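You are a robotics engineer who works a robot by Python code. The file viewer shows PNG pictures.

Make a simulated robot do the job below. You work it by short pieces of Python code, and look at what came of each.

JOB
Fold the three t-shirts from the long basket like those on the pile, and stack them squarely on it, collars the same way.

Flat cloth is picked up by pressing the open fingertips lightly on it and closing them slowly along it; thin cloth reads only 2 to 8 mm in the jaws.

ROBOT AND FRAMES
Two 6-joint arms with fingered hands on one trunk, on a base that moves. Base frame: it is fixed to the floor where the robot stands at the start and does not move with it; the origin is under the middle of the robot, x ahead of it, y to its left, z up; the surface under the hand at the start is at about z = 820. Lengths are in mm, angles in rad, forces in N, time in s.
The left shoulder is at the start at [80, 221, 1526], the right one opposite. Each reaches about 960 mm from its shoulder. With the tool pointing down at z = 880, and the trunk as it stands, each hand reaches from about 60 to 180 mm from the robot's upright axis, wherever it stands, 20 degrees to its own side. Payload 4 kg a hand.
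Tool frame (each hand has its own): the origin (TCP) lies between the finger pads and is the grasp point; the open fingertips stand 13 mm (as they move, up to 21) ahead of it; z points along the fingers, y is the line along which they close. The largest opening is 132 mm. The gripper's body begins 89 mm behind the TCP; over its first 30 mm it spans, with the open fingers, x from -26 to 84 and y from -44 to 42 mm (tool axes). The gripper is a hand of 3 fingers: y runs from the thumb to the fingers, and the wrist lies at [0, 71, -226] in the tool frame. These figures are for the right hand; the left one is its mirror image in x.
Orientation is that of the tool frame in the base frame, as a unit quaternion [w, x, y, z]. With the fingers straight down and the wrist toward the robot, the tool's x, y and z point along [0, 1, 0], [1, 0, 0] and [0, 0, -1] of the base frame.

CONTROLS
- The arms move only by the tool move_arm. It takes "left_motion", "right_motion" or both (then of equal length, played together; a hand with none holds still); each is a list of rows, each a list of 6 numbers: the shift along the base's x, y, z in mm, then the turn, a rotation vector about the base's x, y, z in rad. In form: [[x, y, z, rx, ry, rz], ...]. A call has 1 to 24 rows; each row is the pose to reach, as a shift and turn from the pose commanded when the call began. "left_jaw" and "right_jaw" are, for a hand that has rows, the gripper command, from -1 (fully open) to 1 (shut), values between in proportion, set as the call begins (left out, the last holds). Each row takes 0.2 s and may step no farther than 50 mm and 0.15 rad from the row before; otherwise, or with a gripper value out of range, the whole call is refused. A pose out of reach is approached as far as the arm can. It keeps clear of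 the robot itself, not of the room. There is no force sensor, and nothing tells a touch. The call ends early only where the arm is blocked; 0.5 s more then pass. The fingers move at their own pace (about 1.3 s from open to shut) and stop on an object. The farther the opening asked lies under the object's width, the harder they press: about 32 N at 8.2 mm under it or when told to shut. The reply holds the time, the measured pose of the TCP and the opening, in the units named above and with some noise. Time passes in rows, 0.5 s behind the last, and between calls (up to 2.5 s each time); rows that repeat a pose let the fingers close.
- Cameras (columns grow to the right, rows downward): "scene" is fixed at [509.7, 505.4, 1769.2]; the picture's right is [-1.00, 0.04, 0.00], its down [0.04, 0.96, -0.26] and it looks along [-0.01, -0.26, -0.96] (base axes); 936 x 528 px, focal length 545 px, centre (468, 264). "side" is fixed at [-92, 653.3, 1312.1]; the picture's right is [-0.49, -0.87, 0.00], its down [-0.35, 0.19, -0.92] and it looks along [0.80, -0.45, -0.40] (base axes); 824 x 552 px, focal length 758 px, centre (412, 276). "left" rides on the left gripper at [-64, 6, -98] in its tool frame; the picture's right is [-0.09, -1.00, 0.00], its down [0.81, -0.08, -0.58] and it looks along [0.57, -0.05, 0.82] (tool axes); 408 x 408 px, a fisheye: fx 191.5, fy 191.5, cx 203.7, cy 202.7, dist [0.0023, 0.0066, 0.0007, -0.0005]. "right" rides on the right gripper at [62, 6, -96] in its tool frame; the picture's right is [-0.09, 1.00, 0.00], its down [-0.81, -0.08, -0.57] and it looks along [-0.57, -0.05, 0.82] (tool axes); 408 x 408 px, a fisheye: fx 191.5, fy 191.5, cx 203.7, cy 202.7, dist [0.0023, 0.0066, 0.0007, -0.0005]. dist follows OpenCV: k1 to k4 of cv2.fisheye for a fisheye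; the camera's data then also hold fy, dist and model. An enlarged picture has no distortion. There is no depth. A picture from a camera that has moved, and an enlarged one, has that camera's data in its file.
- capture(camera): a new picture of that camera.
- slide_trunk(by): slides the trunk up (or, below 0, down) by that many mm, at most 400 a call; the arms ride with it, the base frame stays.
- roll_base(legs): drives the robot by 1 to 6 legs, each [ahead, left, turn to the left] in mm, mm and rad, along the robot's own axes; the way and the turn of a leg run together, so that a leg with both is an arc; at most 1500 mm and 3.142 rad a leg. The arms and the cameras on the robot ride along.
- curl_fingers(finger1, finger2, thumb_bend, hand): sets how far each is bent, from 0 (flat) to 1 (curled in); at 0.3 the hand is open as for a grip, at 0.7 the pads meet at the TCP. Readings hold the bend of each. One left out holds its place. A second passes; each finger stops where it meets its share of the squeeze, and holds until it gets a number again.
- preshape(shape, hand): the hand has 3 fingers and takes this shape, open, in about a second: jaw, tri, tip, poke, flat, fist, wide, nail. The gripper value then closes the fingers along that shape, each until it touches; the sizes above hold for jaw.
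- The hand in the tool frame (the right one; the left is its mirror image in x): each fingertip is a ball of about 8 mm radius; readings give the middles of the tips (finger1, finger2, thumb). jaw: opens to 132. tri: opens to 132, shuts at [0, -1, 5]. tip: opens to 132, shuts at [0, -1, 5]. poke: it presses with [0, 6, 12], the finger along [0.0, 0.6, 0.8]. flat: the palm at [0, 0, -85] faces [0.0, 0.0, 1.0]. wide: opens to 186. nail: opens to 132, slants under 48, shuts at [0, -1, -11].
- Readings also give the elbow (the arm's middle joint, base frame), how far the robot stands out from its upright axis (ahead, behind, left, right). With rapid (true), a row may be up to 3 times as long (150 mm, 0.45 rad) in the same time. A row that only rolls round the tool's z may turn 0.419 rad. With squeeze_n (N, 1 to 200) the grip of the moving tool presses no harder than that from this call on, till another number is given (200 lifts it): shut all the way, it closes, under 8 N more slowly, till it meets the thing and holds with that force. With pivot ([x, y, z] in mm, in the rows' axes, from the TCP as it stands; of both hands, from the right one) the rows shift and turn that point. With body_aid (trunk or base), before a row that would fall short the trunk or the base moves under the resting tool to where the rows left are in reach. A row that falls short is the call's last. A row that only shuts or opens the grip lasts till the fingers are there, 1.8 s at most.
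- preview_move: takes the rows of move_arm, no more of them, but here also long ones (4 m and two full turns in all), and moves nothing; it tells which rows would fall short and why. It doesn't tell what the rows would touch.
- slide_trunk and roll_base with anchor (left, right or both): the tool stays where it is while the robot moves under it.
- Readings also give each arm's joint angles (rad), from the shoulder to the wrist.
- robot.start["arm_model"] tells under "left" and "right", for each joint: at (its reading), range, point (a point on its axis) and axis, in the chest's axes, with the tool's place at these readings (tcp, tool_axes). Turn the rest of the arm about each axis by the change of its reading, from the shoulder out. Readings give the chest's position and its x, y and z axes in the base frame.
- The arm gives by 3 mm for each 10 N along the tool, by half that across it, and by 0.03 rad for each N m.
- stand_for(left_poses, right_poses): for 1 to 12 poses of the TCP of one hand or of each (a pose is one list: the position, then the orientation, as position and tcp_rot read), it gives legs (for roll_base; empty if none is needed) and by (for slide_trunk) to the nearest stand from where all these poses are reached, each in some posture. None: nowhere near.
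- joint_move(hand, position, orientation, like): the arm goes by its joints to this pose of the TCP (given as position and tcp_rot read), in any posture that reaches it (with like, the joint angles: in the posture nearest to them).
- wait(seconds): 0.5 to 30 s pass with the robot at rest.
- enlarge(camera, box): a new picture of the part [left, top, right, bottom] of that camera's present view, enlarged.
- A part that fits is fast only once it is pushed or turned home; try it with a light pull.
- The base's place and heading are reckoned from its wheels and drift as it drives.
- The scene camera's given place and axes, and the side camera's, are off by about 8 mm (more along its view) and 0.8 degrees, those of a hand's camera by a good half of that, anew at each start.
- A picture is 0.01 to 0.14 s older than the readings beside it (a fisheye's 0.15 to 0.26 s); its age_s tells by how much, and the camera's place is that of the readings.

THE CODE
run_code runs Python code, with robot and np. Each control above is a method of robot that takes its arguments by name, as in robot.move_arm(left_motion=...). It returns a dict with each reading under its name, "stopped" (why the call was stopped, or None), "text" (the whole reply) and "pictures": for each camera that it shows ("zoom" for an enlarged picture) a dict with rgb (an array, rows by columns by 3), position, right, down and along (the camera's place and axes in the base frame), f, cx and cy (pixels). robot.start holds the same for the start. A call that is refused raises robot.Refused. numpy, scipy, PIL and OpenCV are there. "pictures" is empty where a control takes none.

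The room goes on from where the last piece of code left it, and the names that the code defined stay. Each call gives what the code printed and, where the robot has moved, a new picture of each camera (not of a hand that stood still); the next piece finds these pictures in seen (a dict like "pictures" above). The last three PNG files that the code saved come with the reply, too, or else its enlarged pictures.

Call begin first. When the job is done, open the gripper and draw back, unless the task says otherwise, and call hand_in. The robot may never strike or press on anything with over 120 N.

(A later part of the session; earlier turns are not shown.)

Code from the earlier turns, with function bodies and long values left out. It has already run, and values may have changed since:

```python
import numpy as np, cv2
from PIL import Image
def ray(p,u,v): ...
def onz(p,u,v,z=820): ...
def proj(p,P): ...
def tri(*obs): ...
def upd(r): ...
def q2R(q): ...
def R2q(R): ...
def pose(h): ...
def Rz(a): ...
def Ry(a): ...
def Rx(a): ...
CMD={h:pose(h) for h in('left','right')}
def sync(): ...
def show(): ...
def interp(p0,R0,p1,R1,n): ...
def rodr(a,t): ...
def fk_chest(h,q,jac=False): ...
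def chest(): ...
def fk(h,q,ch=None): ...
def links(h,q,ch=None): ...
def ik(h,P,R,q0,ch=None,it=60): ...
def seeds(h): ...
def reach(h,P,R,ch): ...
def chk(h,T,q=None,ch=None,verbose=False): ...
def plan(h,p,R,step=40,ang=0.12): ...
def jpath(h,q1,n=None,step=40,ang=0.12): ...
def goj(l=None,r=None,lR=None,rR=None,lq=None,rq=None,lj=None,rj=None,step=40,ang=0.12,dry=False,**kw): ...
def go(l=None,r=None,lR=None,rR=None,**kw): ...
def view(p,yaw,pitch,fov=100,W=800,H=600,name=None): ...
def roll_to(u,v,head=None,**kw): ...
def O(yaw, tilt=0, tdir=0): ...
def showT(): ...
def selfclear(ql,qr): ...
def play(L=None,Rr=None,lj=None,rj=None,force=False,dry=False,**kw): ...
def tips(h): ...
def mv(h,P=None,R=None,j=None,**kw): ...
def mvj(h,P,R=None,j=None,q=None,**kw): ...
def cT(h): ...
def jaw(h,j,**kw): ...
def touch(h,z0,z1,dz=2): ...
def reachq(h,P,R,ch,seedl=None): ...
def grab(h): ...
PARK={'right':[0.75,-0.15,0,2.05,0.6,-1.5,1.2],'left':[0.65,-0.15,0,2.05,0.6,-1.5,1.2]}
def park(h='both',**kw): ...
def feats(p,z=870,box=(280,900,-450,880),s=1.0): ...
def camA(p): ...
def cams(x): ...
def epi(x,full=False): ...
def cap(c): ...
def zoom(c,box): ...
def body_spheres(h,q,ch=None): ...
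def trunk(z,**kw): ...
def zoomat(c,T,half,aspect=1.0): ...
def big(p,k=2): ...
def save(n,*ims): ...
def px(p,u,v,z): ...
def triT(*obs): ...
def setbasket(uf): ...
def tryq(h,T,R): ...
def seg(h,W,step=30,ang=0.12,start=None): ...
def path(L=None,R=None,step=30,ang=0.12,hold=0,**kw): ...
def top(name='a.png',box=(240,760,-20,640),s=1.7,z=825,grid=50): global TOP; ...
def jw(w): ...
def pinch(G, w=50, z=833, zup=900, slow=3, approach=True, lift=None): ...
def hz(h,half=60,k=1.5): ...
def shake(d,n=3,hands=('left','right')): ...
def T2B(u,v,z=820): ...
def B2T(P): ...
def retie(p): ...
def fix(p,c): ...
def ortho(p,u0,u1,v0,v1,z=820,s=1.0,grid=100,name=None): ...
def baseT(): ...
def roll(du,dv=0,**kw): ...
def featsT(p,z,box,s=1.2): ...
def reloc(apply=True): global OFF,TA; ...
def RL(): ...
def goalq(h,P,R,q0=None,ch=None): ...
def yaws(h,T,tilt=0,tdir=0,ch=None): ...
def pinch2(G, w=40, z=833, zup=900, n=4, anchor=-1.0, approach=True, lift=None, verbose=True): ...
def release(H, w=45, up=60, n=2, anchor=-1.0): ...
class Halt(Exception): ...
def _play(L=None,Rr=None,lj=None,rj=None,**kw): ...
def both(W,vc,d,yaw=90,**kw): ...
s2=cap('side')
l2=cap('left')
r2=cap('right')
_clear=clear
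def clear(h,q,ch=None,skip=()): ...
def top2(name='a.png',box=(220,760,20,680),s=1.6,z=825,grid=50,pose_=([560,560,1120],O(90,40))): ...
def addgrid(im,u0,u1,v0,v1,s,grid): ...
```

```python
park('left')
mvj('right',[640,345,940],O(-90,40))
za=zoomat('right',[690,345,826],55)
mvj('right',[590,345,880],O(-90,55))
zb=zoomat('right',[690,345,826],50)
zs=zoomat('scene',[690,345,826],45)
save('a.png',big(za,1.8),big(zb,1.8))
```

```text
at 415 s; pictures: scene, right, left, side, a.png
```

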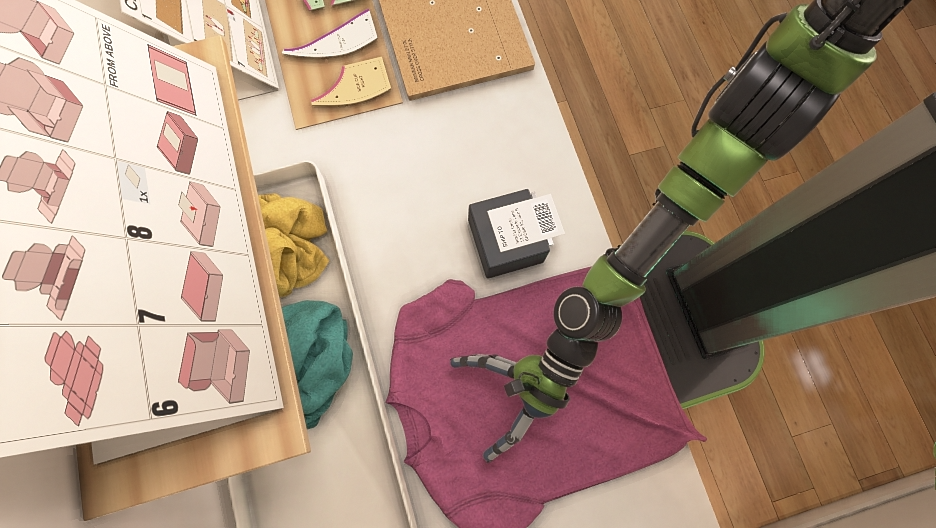

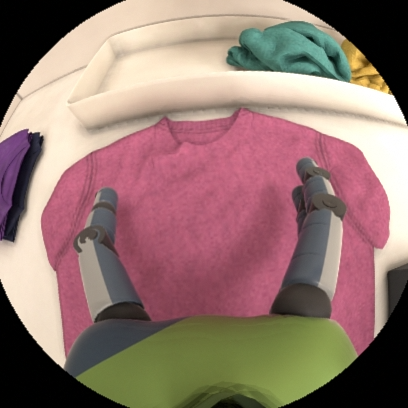

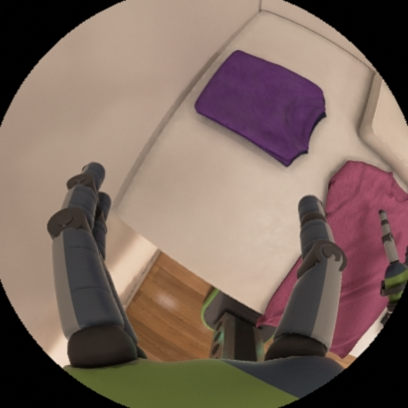

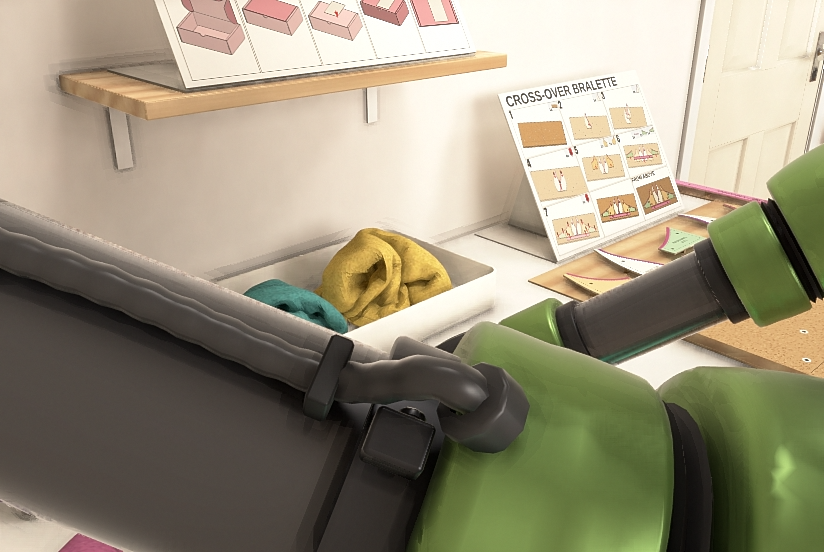

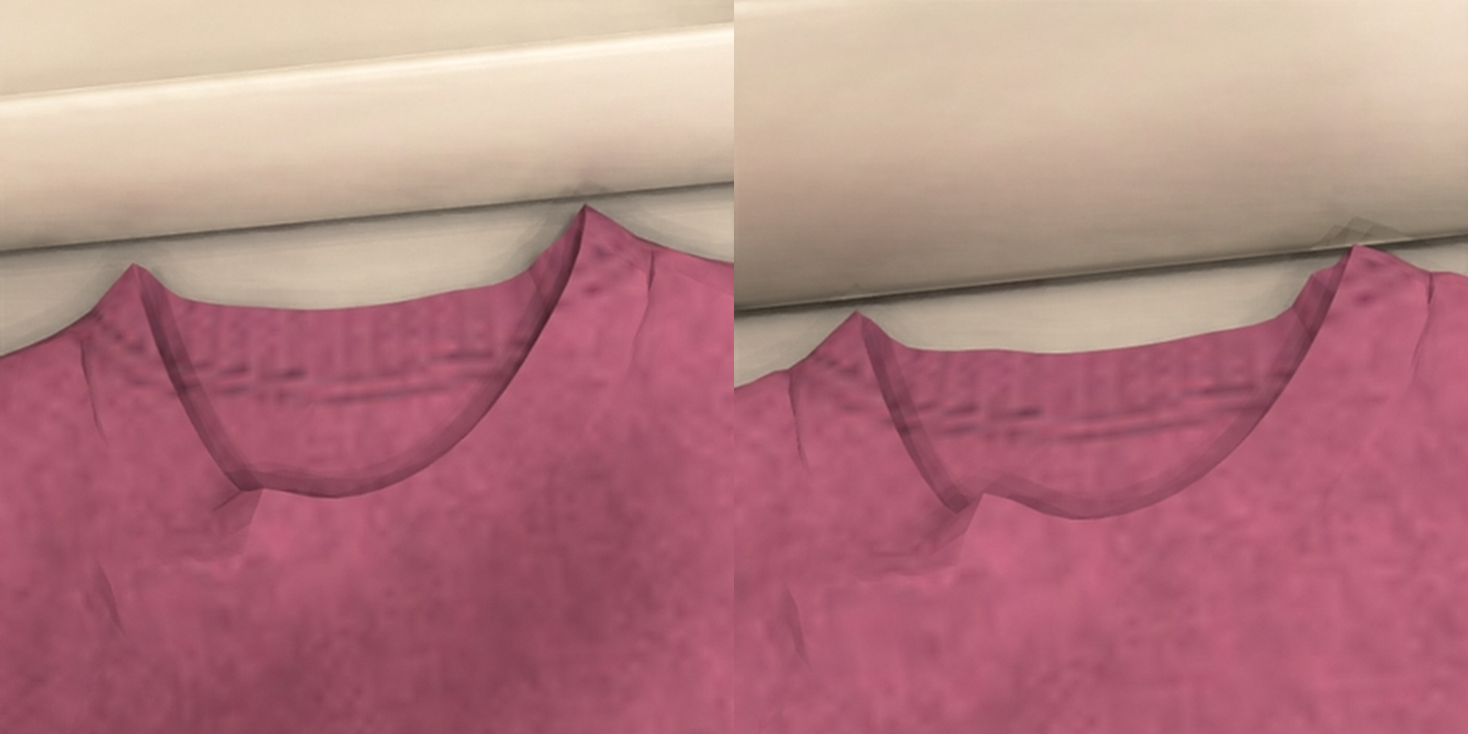

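```python
def RL():
    for T,R in(([560,-130,1060],O(-90,35)),([520,-130,1060],O(-115,35,-25)),([460,-110,1060],O(-120,38,-30)),([400,-110,1060],O(-120,42,-30))):
        q,e,m=goalq('right',T2B(*T),R)
        if e<3e-3 and m>0.1: break
    mvj('right',T,R,step=48,ang=.14);upd(robot.wait(seconds=0.5));return reloc(True)
mv('right',[520,300,1050],O(-90,40));park('right')
roll(-130,60);RL();showT()
pinch2({'left':(277,492,O(90,0))},w=36,z=833.5,anchor=-0.3,lift=25,zup=900)
pinch2({'right':(275,197,O(-90,0))},w=36,z=833.5,anchor=-0.6,lift=25,zup=930)
save('a.png',hz('left',90,1.3),hz('right',90,1.3))
```

```text
reloc [1.8698, 2.0033, -0.0064] at [ 572.78 -299.89] n 41 inl 19 med 3.1140918313481887
left T [301.7, 777.2, 1086.6] w 132.0 j [0.65, -0.16, 0.0, 2.08, 0.6, -1.51, 1.21]
right T [554.7, -132.5, 1058.2] w 130.9 j [0.57, 0.62, 0.0, 0.92, 0.89, -1.52, 0.73]
baseT [-154.1  336.6] 0.251 chestz 1581.1 t 425.3
left down [276.4 490.4 835.8] tipz [822.6 822.  823.8]
left w 7.2 [[-12.1, 5.7, 3.9], [11.4, 6.7, 3.2], [-0.5, -5.4, -0.1]] at [277. 487. 858.]
right down [274.6 198.4 834.5] tipz [821.7 821.2 822.7]
right w 5.0 [[11.8, 5.6, 3.2], [-12.5, 6.8, 2.0], [0.0, -3.6, 0.2]] at [275. 208. 858.]
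at 446 s; pictures: scene, right, left, side, a.png
```

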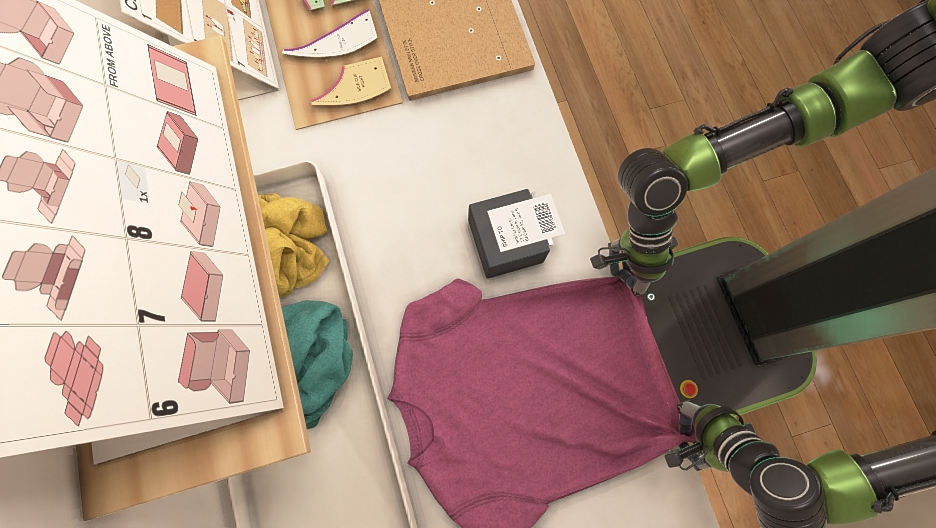

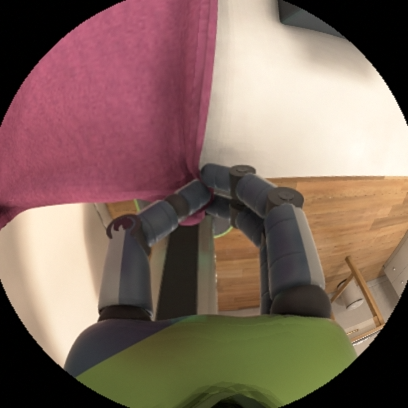

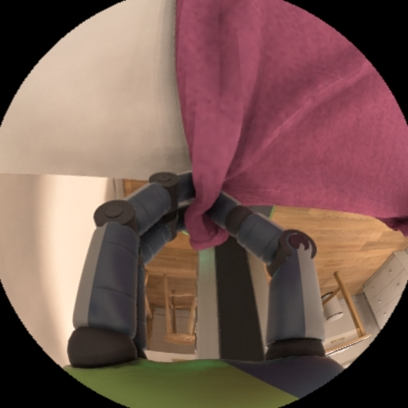

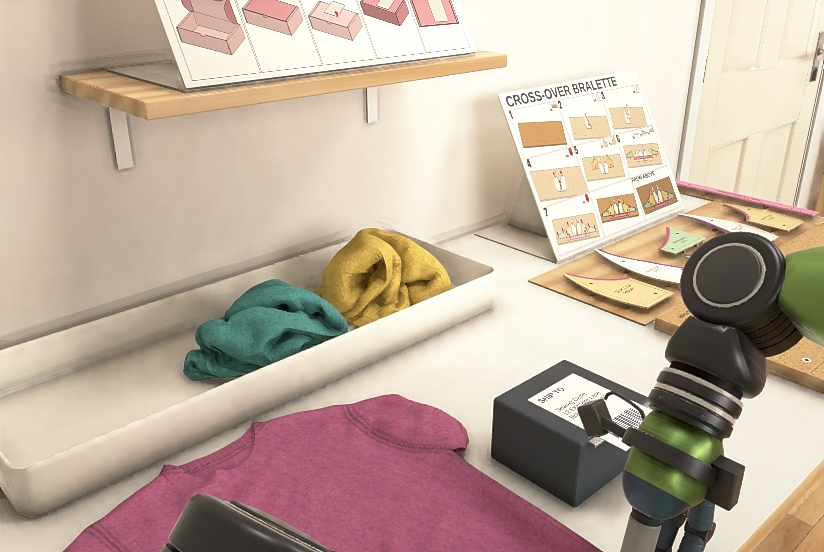

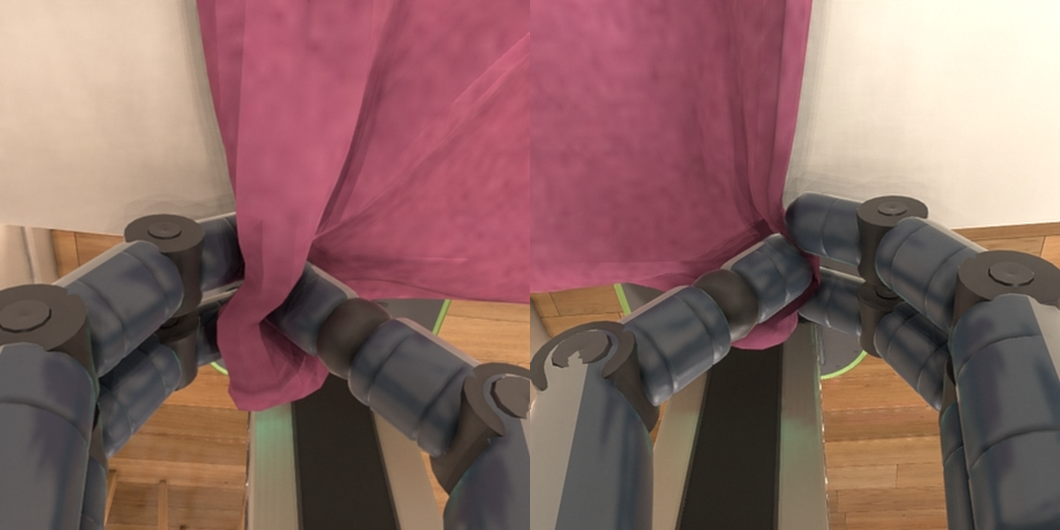

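```python
both([(320,960,12)],365,284,step=25)
both([(400,1150,48),(450,1360,80)],410,288,step=30)
roll(-215,60);showT()
both([(200,1280,68),(195,1000,32),(195,900,20)],420,288,step=30)
showT()
```

```text
left T [234.2, 612.8, 1362.0] w 7.0 j [0.23, -0.04, 0.0, 2.33, 1.03, -1.21, 0.97]
right T [231.8, 324.3, 1360.6] w 4.5 j [-0.26, -0.04, 0.0, 2.33, 0.56, -0.93, 1.27]
baseT [-364.6  394.3] 0.251 chestz 1580.9 t 455.3
left T [197.3, 564.3, 899.1] w 6.9 j [0.04, 0.1, 0.0, 1.29, 0.77, -1.21, 1.17]
right T [196.1, 275.4, 901.8] w 4.2 j [-0.08, 0.09, 0.0, 1.31, 0.75, -1.12, 1.28]
baseT [-364.4  394.3] 0.251 chestz 1580.2 t 460.0
at 460 s; pictures: scene, right, left, side
```

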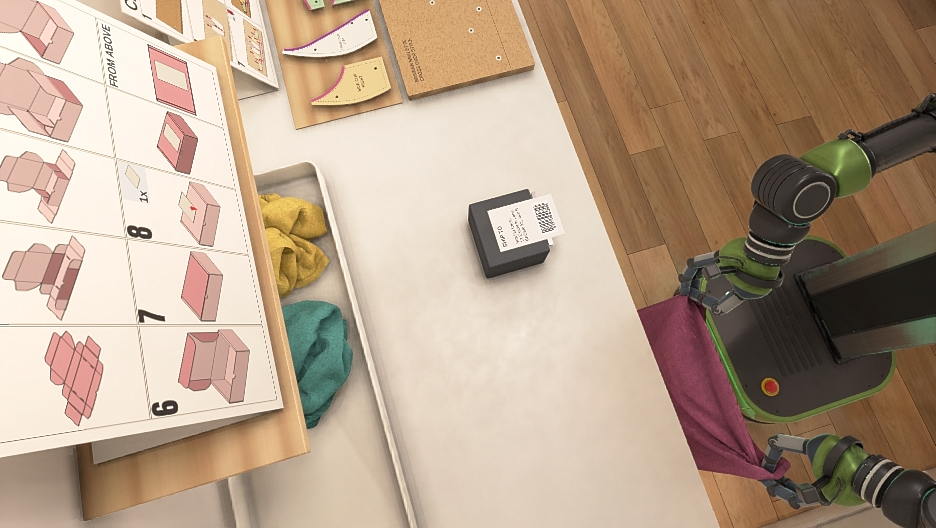

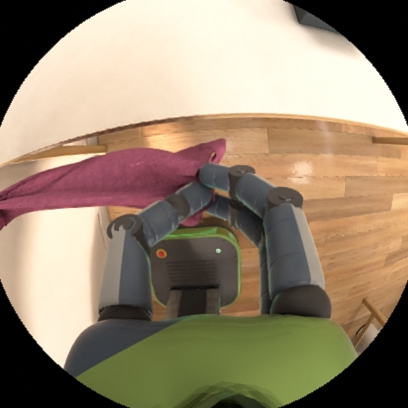

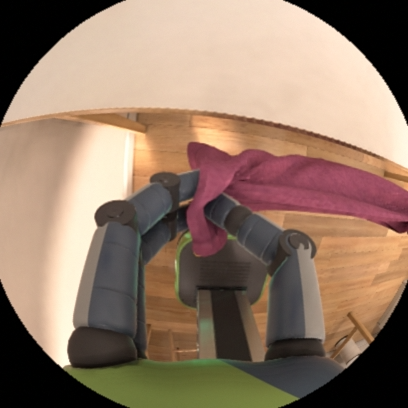

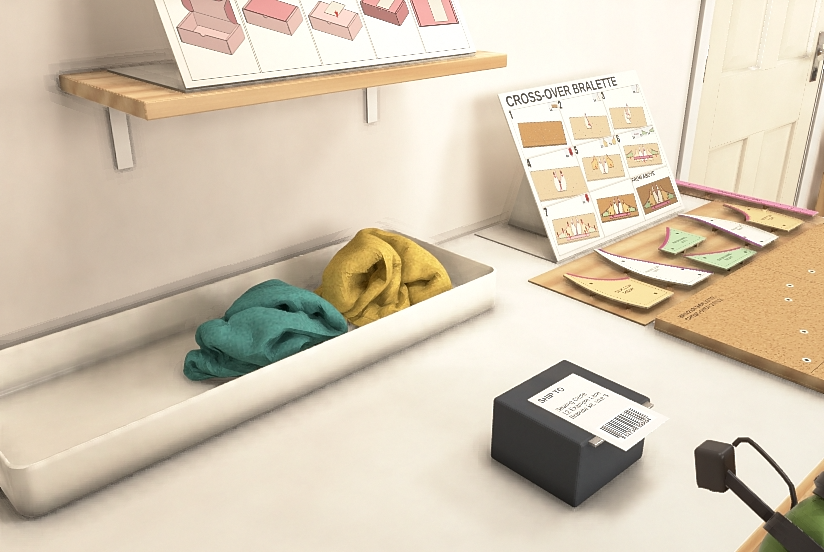

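```python
both([(200,875,20)],420,288,step=30)
roll(200);p1=cap('scene')
r=upd(robot.roll_base(legs=[[200,0,0.005]]));sync();showT()
l=cT('left');r_=cT('right')
path(L=[([660,562,862],O(90,25)),([700,560,846],O(90,28))],R=[([660,274,862],O(-90,25)),([700,272,846],O(-90,28))],step=12)
```

```text
left T [609.0, 568.0, 873.1] w 6.9 j [0.04, 0.14, 0.0, 1.17, 0.8, -1.15, 1.11]
right T [608.2, 278.9, 872.6] w 4.2 j [-0.08, 0.13, 0.0, 1.18, 0.79, -1.06, 1.21]
baseT [ 43.4 398.5] 0.259 chestz 1581.1 t 466.8
at 470 s; pictures: scene, right, left, side
```

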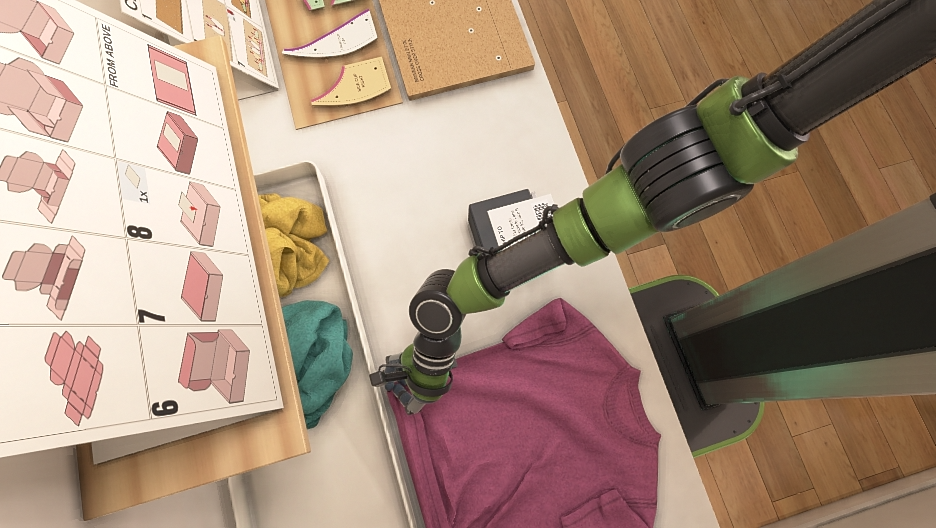

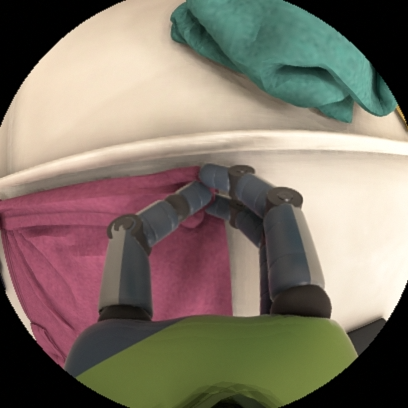

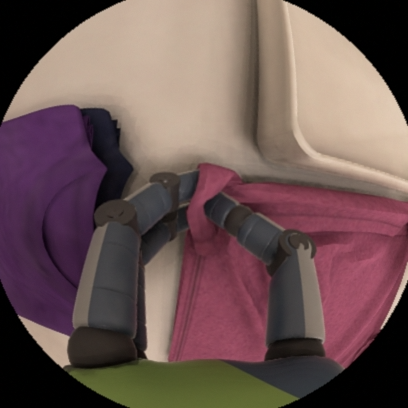

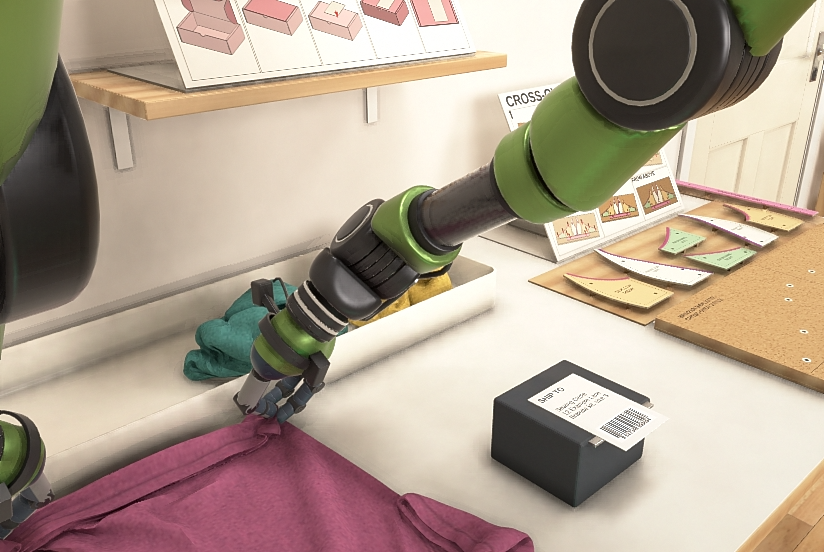

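```python
release(['left','right'],w=34,up=15,anchor=0.3)
path(L=[([680,555,930],),([600,560,1020],O(90,35))],R=[([680,272,930],),([600,240,1020],O(-90,35))],step=30)
jaw('left',-1);jaw('right',-1)
PARK['left']=[0.42,-0.15,0,2.05,0.6,-1.5,1.2]
RL();park()
top2(box=(230,770,120,740),pose_=([560,600,1120],O(90,40)))
```

```text
reloc [-2.9891, -4.2685, -0.0017] at [ 601.39 -301.54] n 36 inl 23 med 1.3522715956544453
at 489 s; pictures: scene, right, left, side, a.png
```

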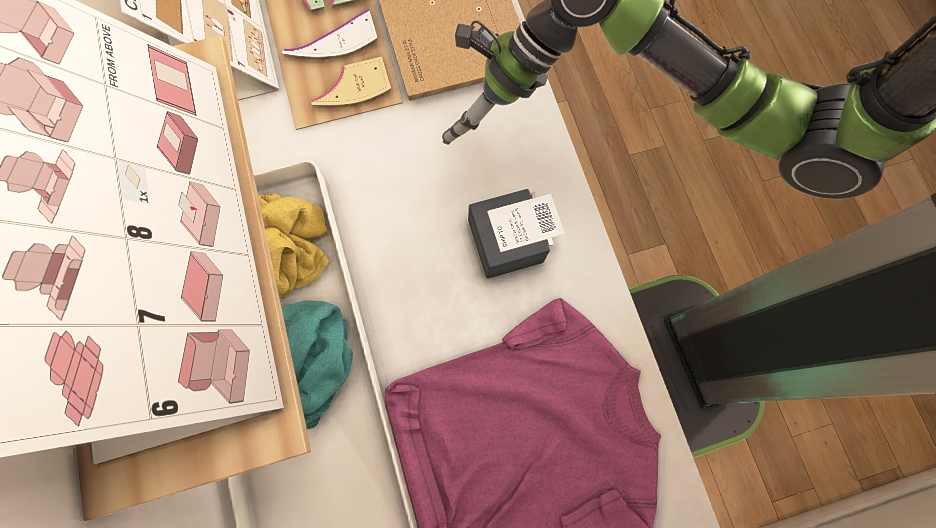

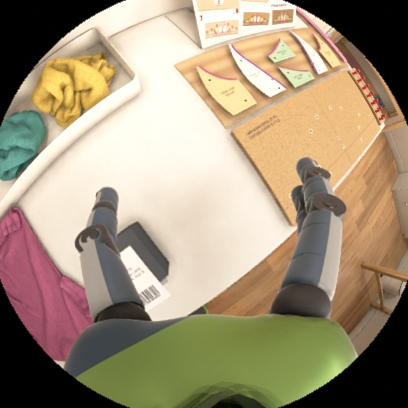

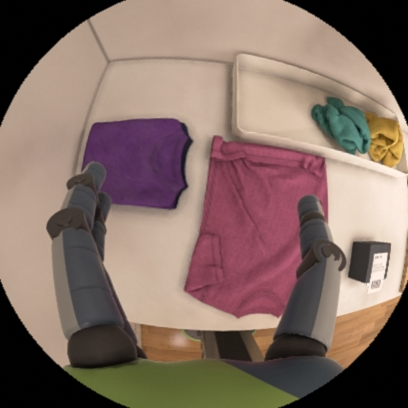

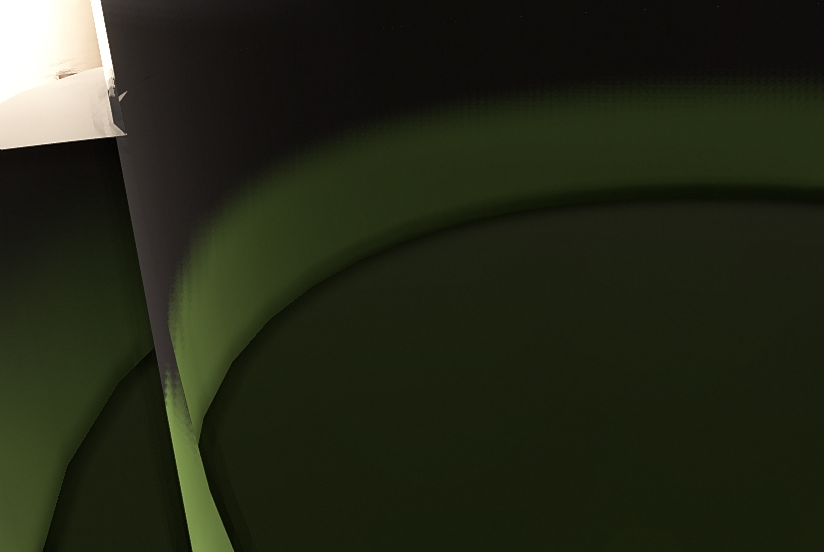

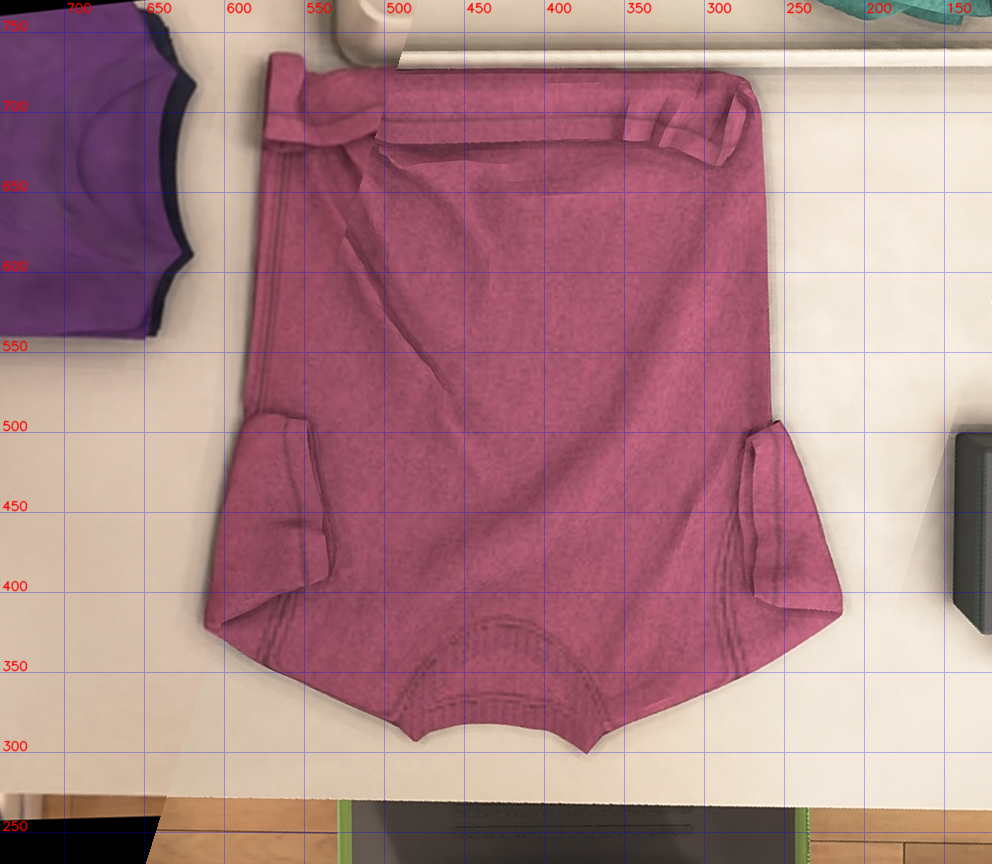

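```python
def down(G,w=40,z=834,zup=900,approach=True):
    g=lambda a,h: a[h] if isinstance(a,dict) else a
    if approach:
        a={}
        for h,(u,v,R) in G.items():
            k=h[0];a[k]=T2B(u,v,g(zup,h));a[k+'R']=R;a[k+'j']=jw(g(w,h))
        goj(step=45,ang=0.14,**a)
    W={h:[([u,v,g(z,h)+18],R)] for h,(u,v,R) in G.items()}
    path(W.get('left'),W.get('right'),step=30,hold=2)
    for h in G:
        e=pose(h)[0]-CMD[h][0]
        if np.linalg.norm(e)<8: CMD[h]=(CMD[h][0]+e,CMD[h][1])
    W={h:[([u,v,g(z,h)],R)] for h,(u,v,R) in G.items()}
    path(W.get('left'),W.get('right'),step=7)
    for h in G: print(h,'down',np.round(B2T(pose(h)[0]),1),'tipz',np.round(tips(h)[:,2]-8,1))
def rel(L=None,R=None,**kw):
    f=lambda h,D: None if D is None else [(cT(h)+np.array(d,float),) for d in (D if hasattr(D[0],'__len__') else [D])]
    return path(f('left',L),f('right',R),**kw)
down({'left':(378,525,O(80,0)),'right':(372,335,O(-85,0))},w=40,z=834,zup=920)
rel([-52,0,0],[-48,0,0],step=8)
rel([10,0,60],[10,0,60],step=20)
trunk(1500,anchor='both')
path(L=[([450,560,980],O(90,20))],R=[([450,260,980],O(-90,20))],step=40)
mvj('left',[640,560,940],O(90,35));mvj('right',[640,290,940],O(-90,35))
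zl=zoomat('left',[650,555,830],55);zr=zoomat('right',[640,295,830],55)
save('a.png',ortho(zl,570,720,480,630,z=830,s=4,grid=20),ortho(zr,570,720,230,380,z=830,s=4,grid=20))
```

```text
left down [377.9 523.5 835.6] tipz [823.3 823.2 822.4]
right down [372.7 334.1 837.1] tipz [824.2 823.2 825. ]
at 506 s; pictures: scene, right, left, side, a.png
```

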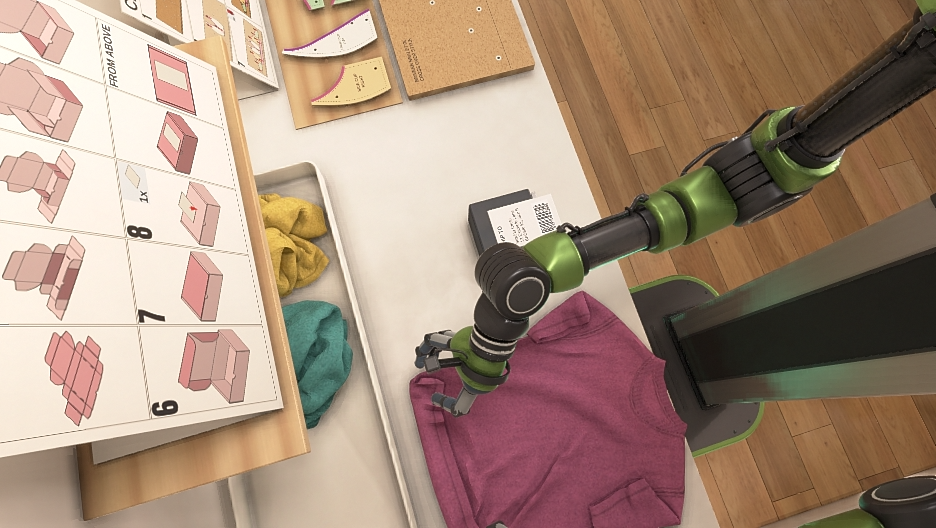

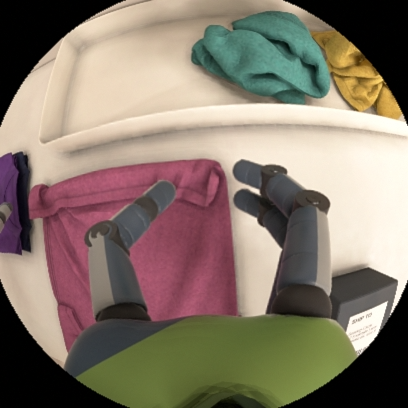

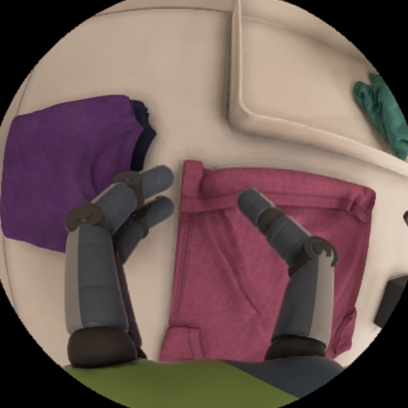

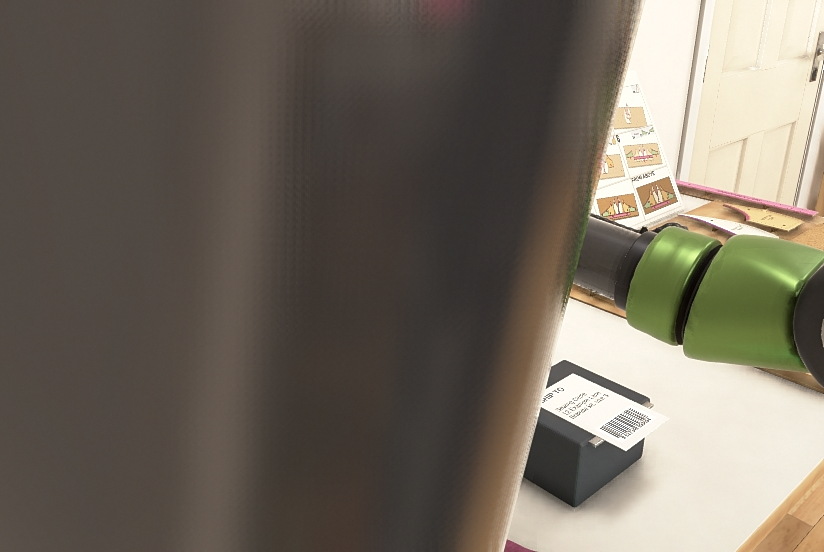

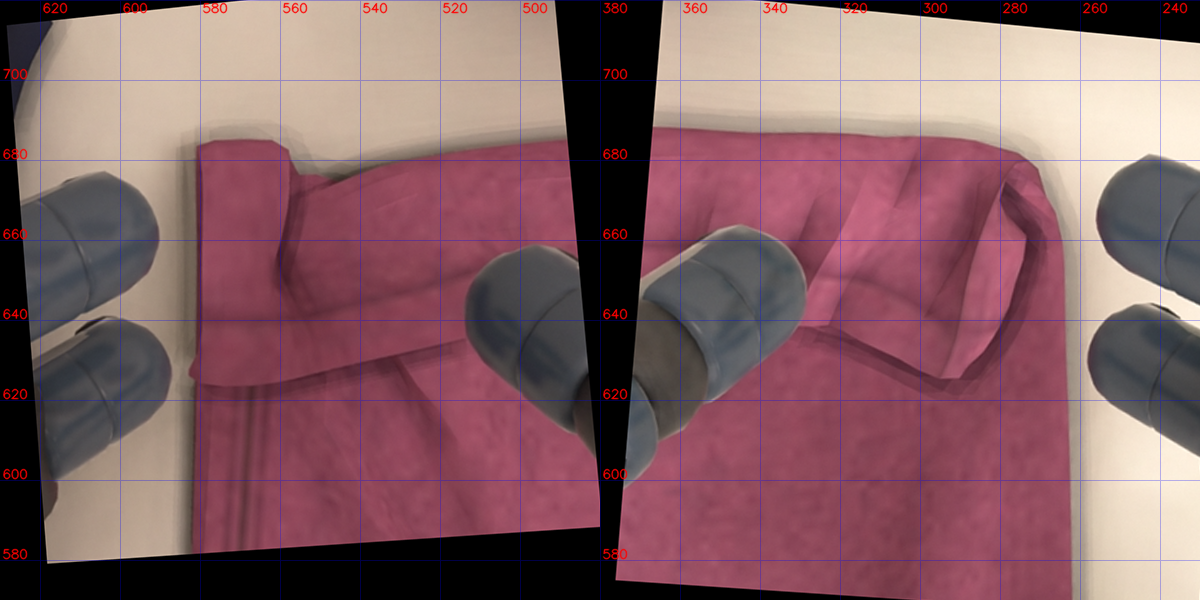

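```python
pinch2({'left':(637,556,O(90,0))},w=28,z=838,anchor=0,lift=14,zup=890)
pinch2({'right':(639,304,O(-90,0))},w=28,z=838,anchor=0,lift=14,zup=890)
a1=hz('left',90,1.2);a2=hz('right',90,1.2)
path(L=[([660,560,872],O(90,10))],R=[([660,298,872],O(-90,10))],step=10)
save('a.png',a1,a2)
```

```text
left down [638.5 555.5 838.7] tipz [825.7 825.8 826.5]
left w 9.6 [[-12.5, 8.5, 4.5], [12.4, 8.6, 2.4], [-0.3, -9.0, 1.5]] at [637. 556. 852.]
right down [638.2 303.7 838.3] tipz [825.4 825.2 826.6]
right w 3.2 [[11.9, 7.4, 4.5], [-12.1, 0.7, 1.5], [0.8, -2.7, -0.9]] at [639. 304. 852.]
at 525 s; pictures: scene, right, left, side, a.png
```

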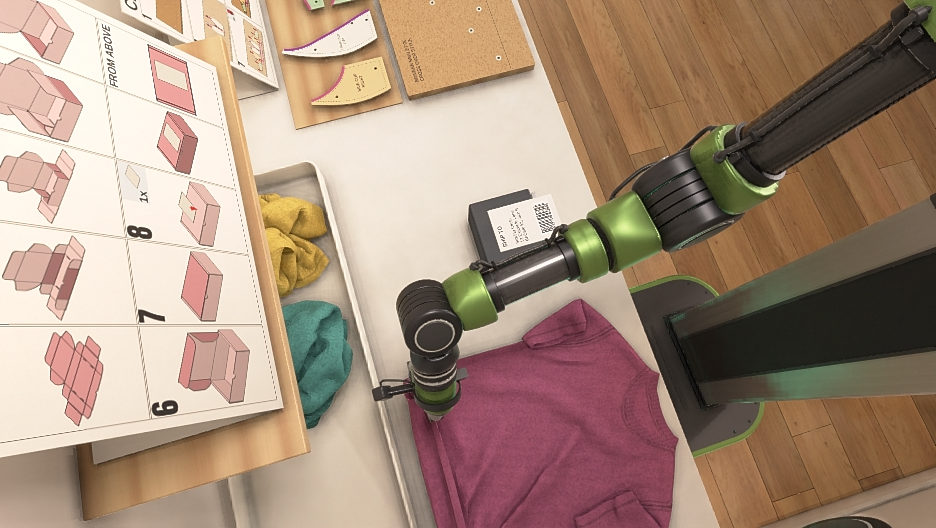

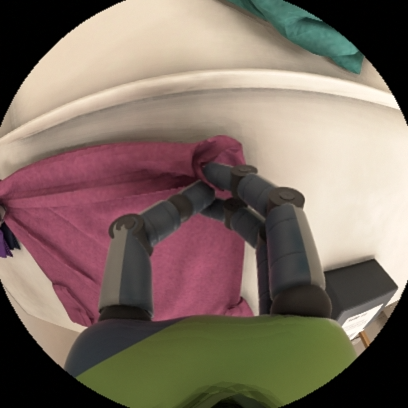

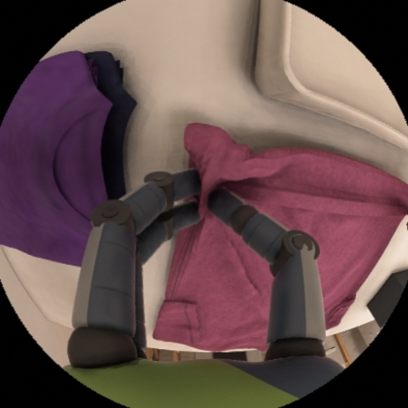

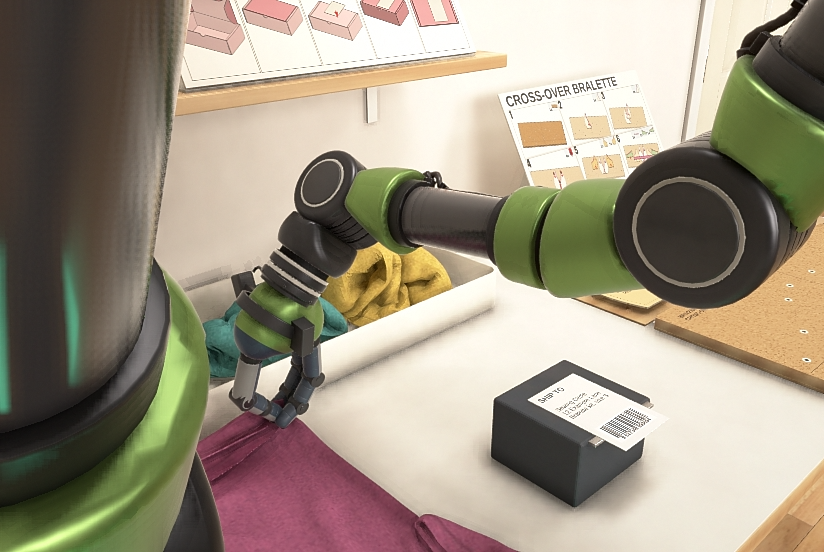

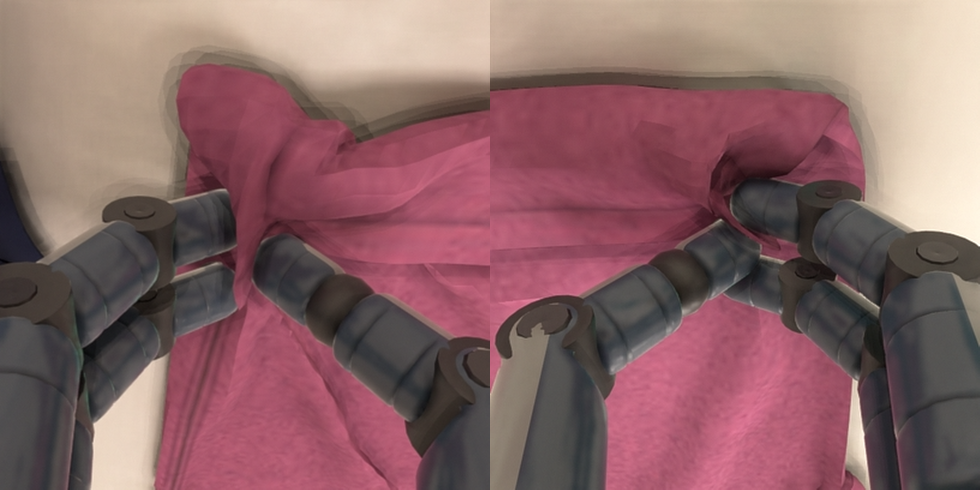

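```python
path(L=[([645,558,842],O(90,0))],step=10)
release(['left'],w=34,up=70,anchor=0)
path(R=[([690,285,868],O(-90,15)),([712,272,846],O(-90,22))],step=10)
mvj('left',[640,480,960],O(90,35),j=-1)
zl=zoomat('left',[650,440,830],110)
save('a.png',ortho(zl,540,760,240,620,z=830,s=3,grid=20))
```

```text
clearance (6, 'tip', 'bk_f', 'right', 7) self (176, 'palm', 'palm', 0) margin 0.72
at 534 s; pictures: scene, right, left, side, a.png
```

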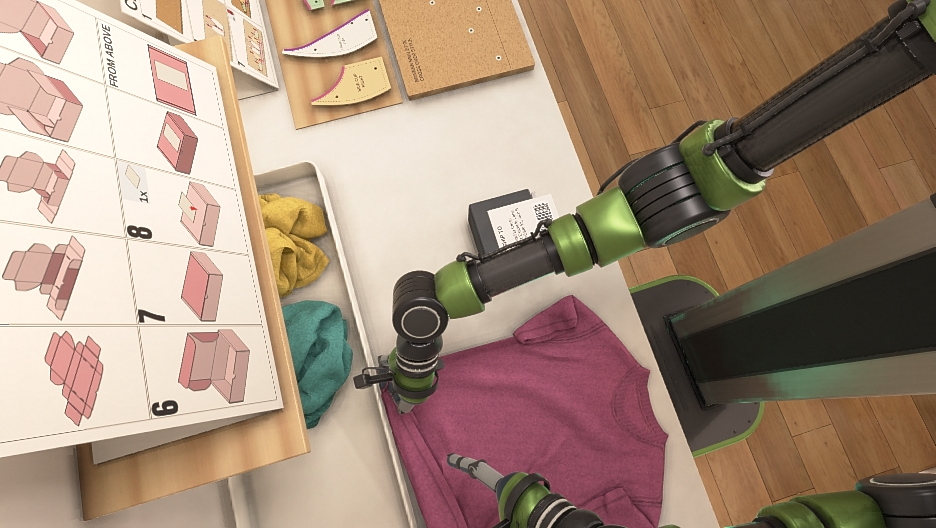

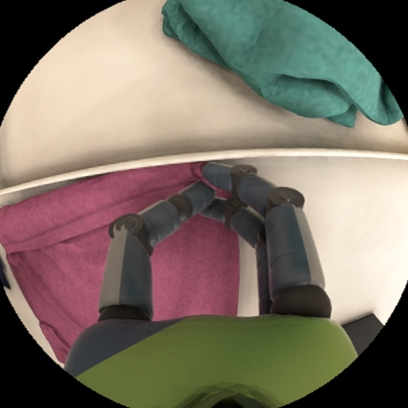

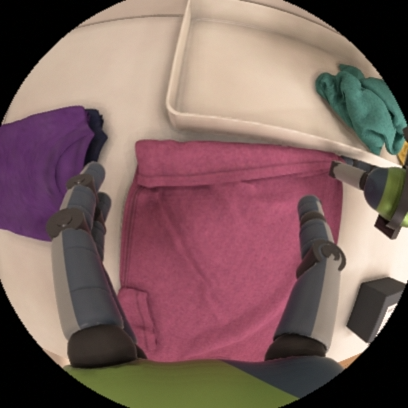

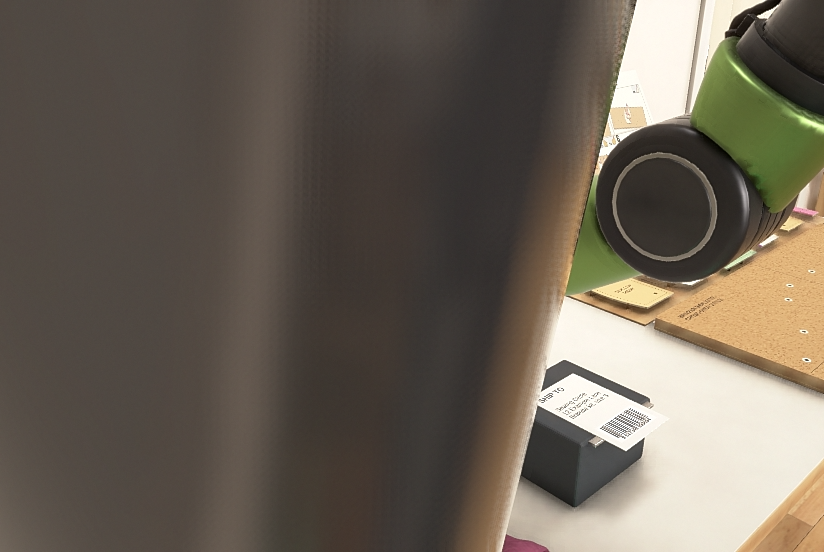

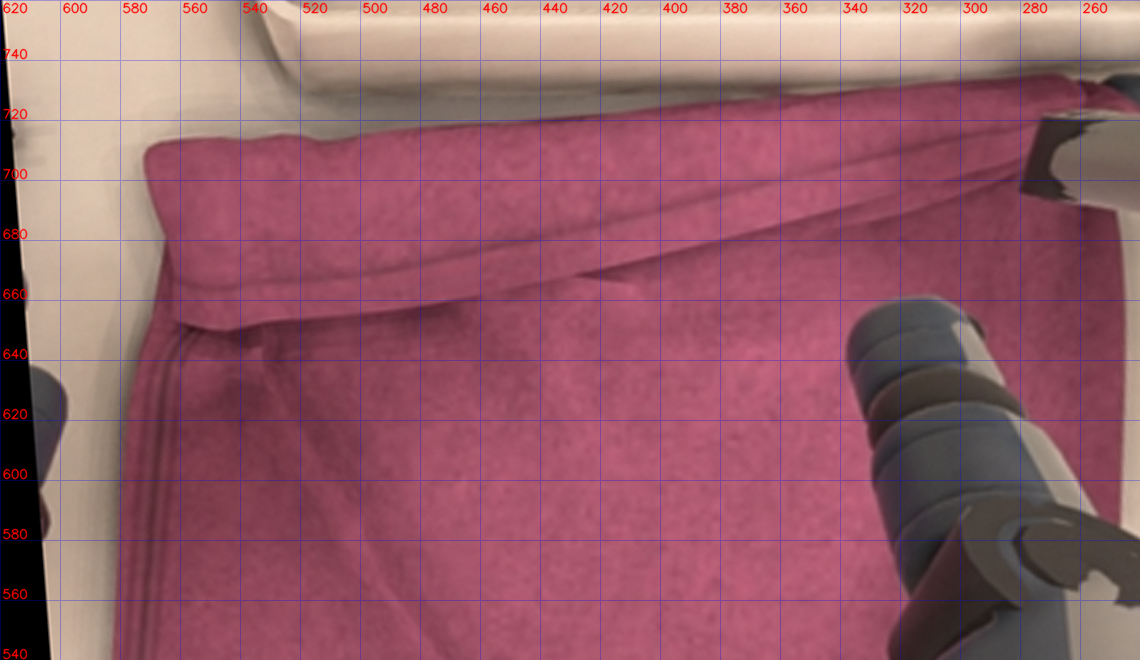

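```python
release(['right'],w=34,up=15,anchor=0)
path(R=[([690,272,930],),([560,280,960],O(-90,20))],step=30)
trunk(1570,anchor='both')
down({'left':(372,520,O(80,0)),'right':(368,325,O(-85,0))},w=40,z=834,zup=920)
rel([-62,0,0],[-62,0,0],step=8)
rel([15,0,60],[15,0,60],step=20)
path(L=[([450,560,1000],O(90,20))],R=[([450,260,1000],O(-90,20))],step=40)
park(lj=-1,rj=-1)
top2(box=(210,770,120,740),pose_=([560,600,1120],O(90,40)))
```

```text
clearance (6, 'tip', 'bk_f', 'right', 0) self (153, 'fing', 'palm', 0) margin 0.89
clearance (6, 'tip', 'bk_f', 'right', 0) self (153, 'fing', 'palm', 0) margin 0.89
clearance (5, 'tip', 'bk_f', 'right', 0) self (150, 'fing', 'palm', 0) margin 0.89
clearance (13, 'tip', 'bk_f', 'right', 0) self (113, 'palm', 'palm', 5) margin 0.57
left down [373.6 520.3 836.1] tipz [823.2 823.7 823.6]
right down [368.1 327.4 835.5] tipz [822.5 822.6 823. ]
at 557 s; pictures: scene, right, left, side, a.png
```

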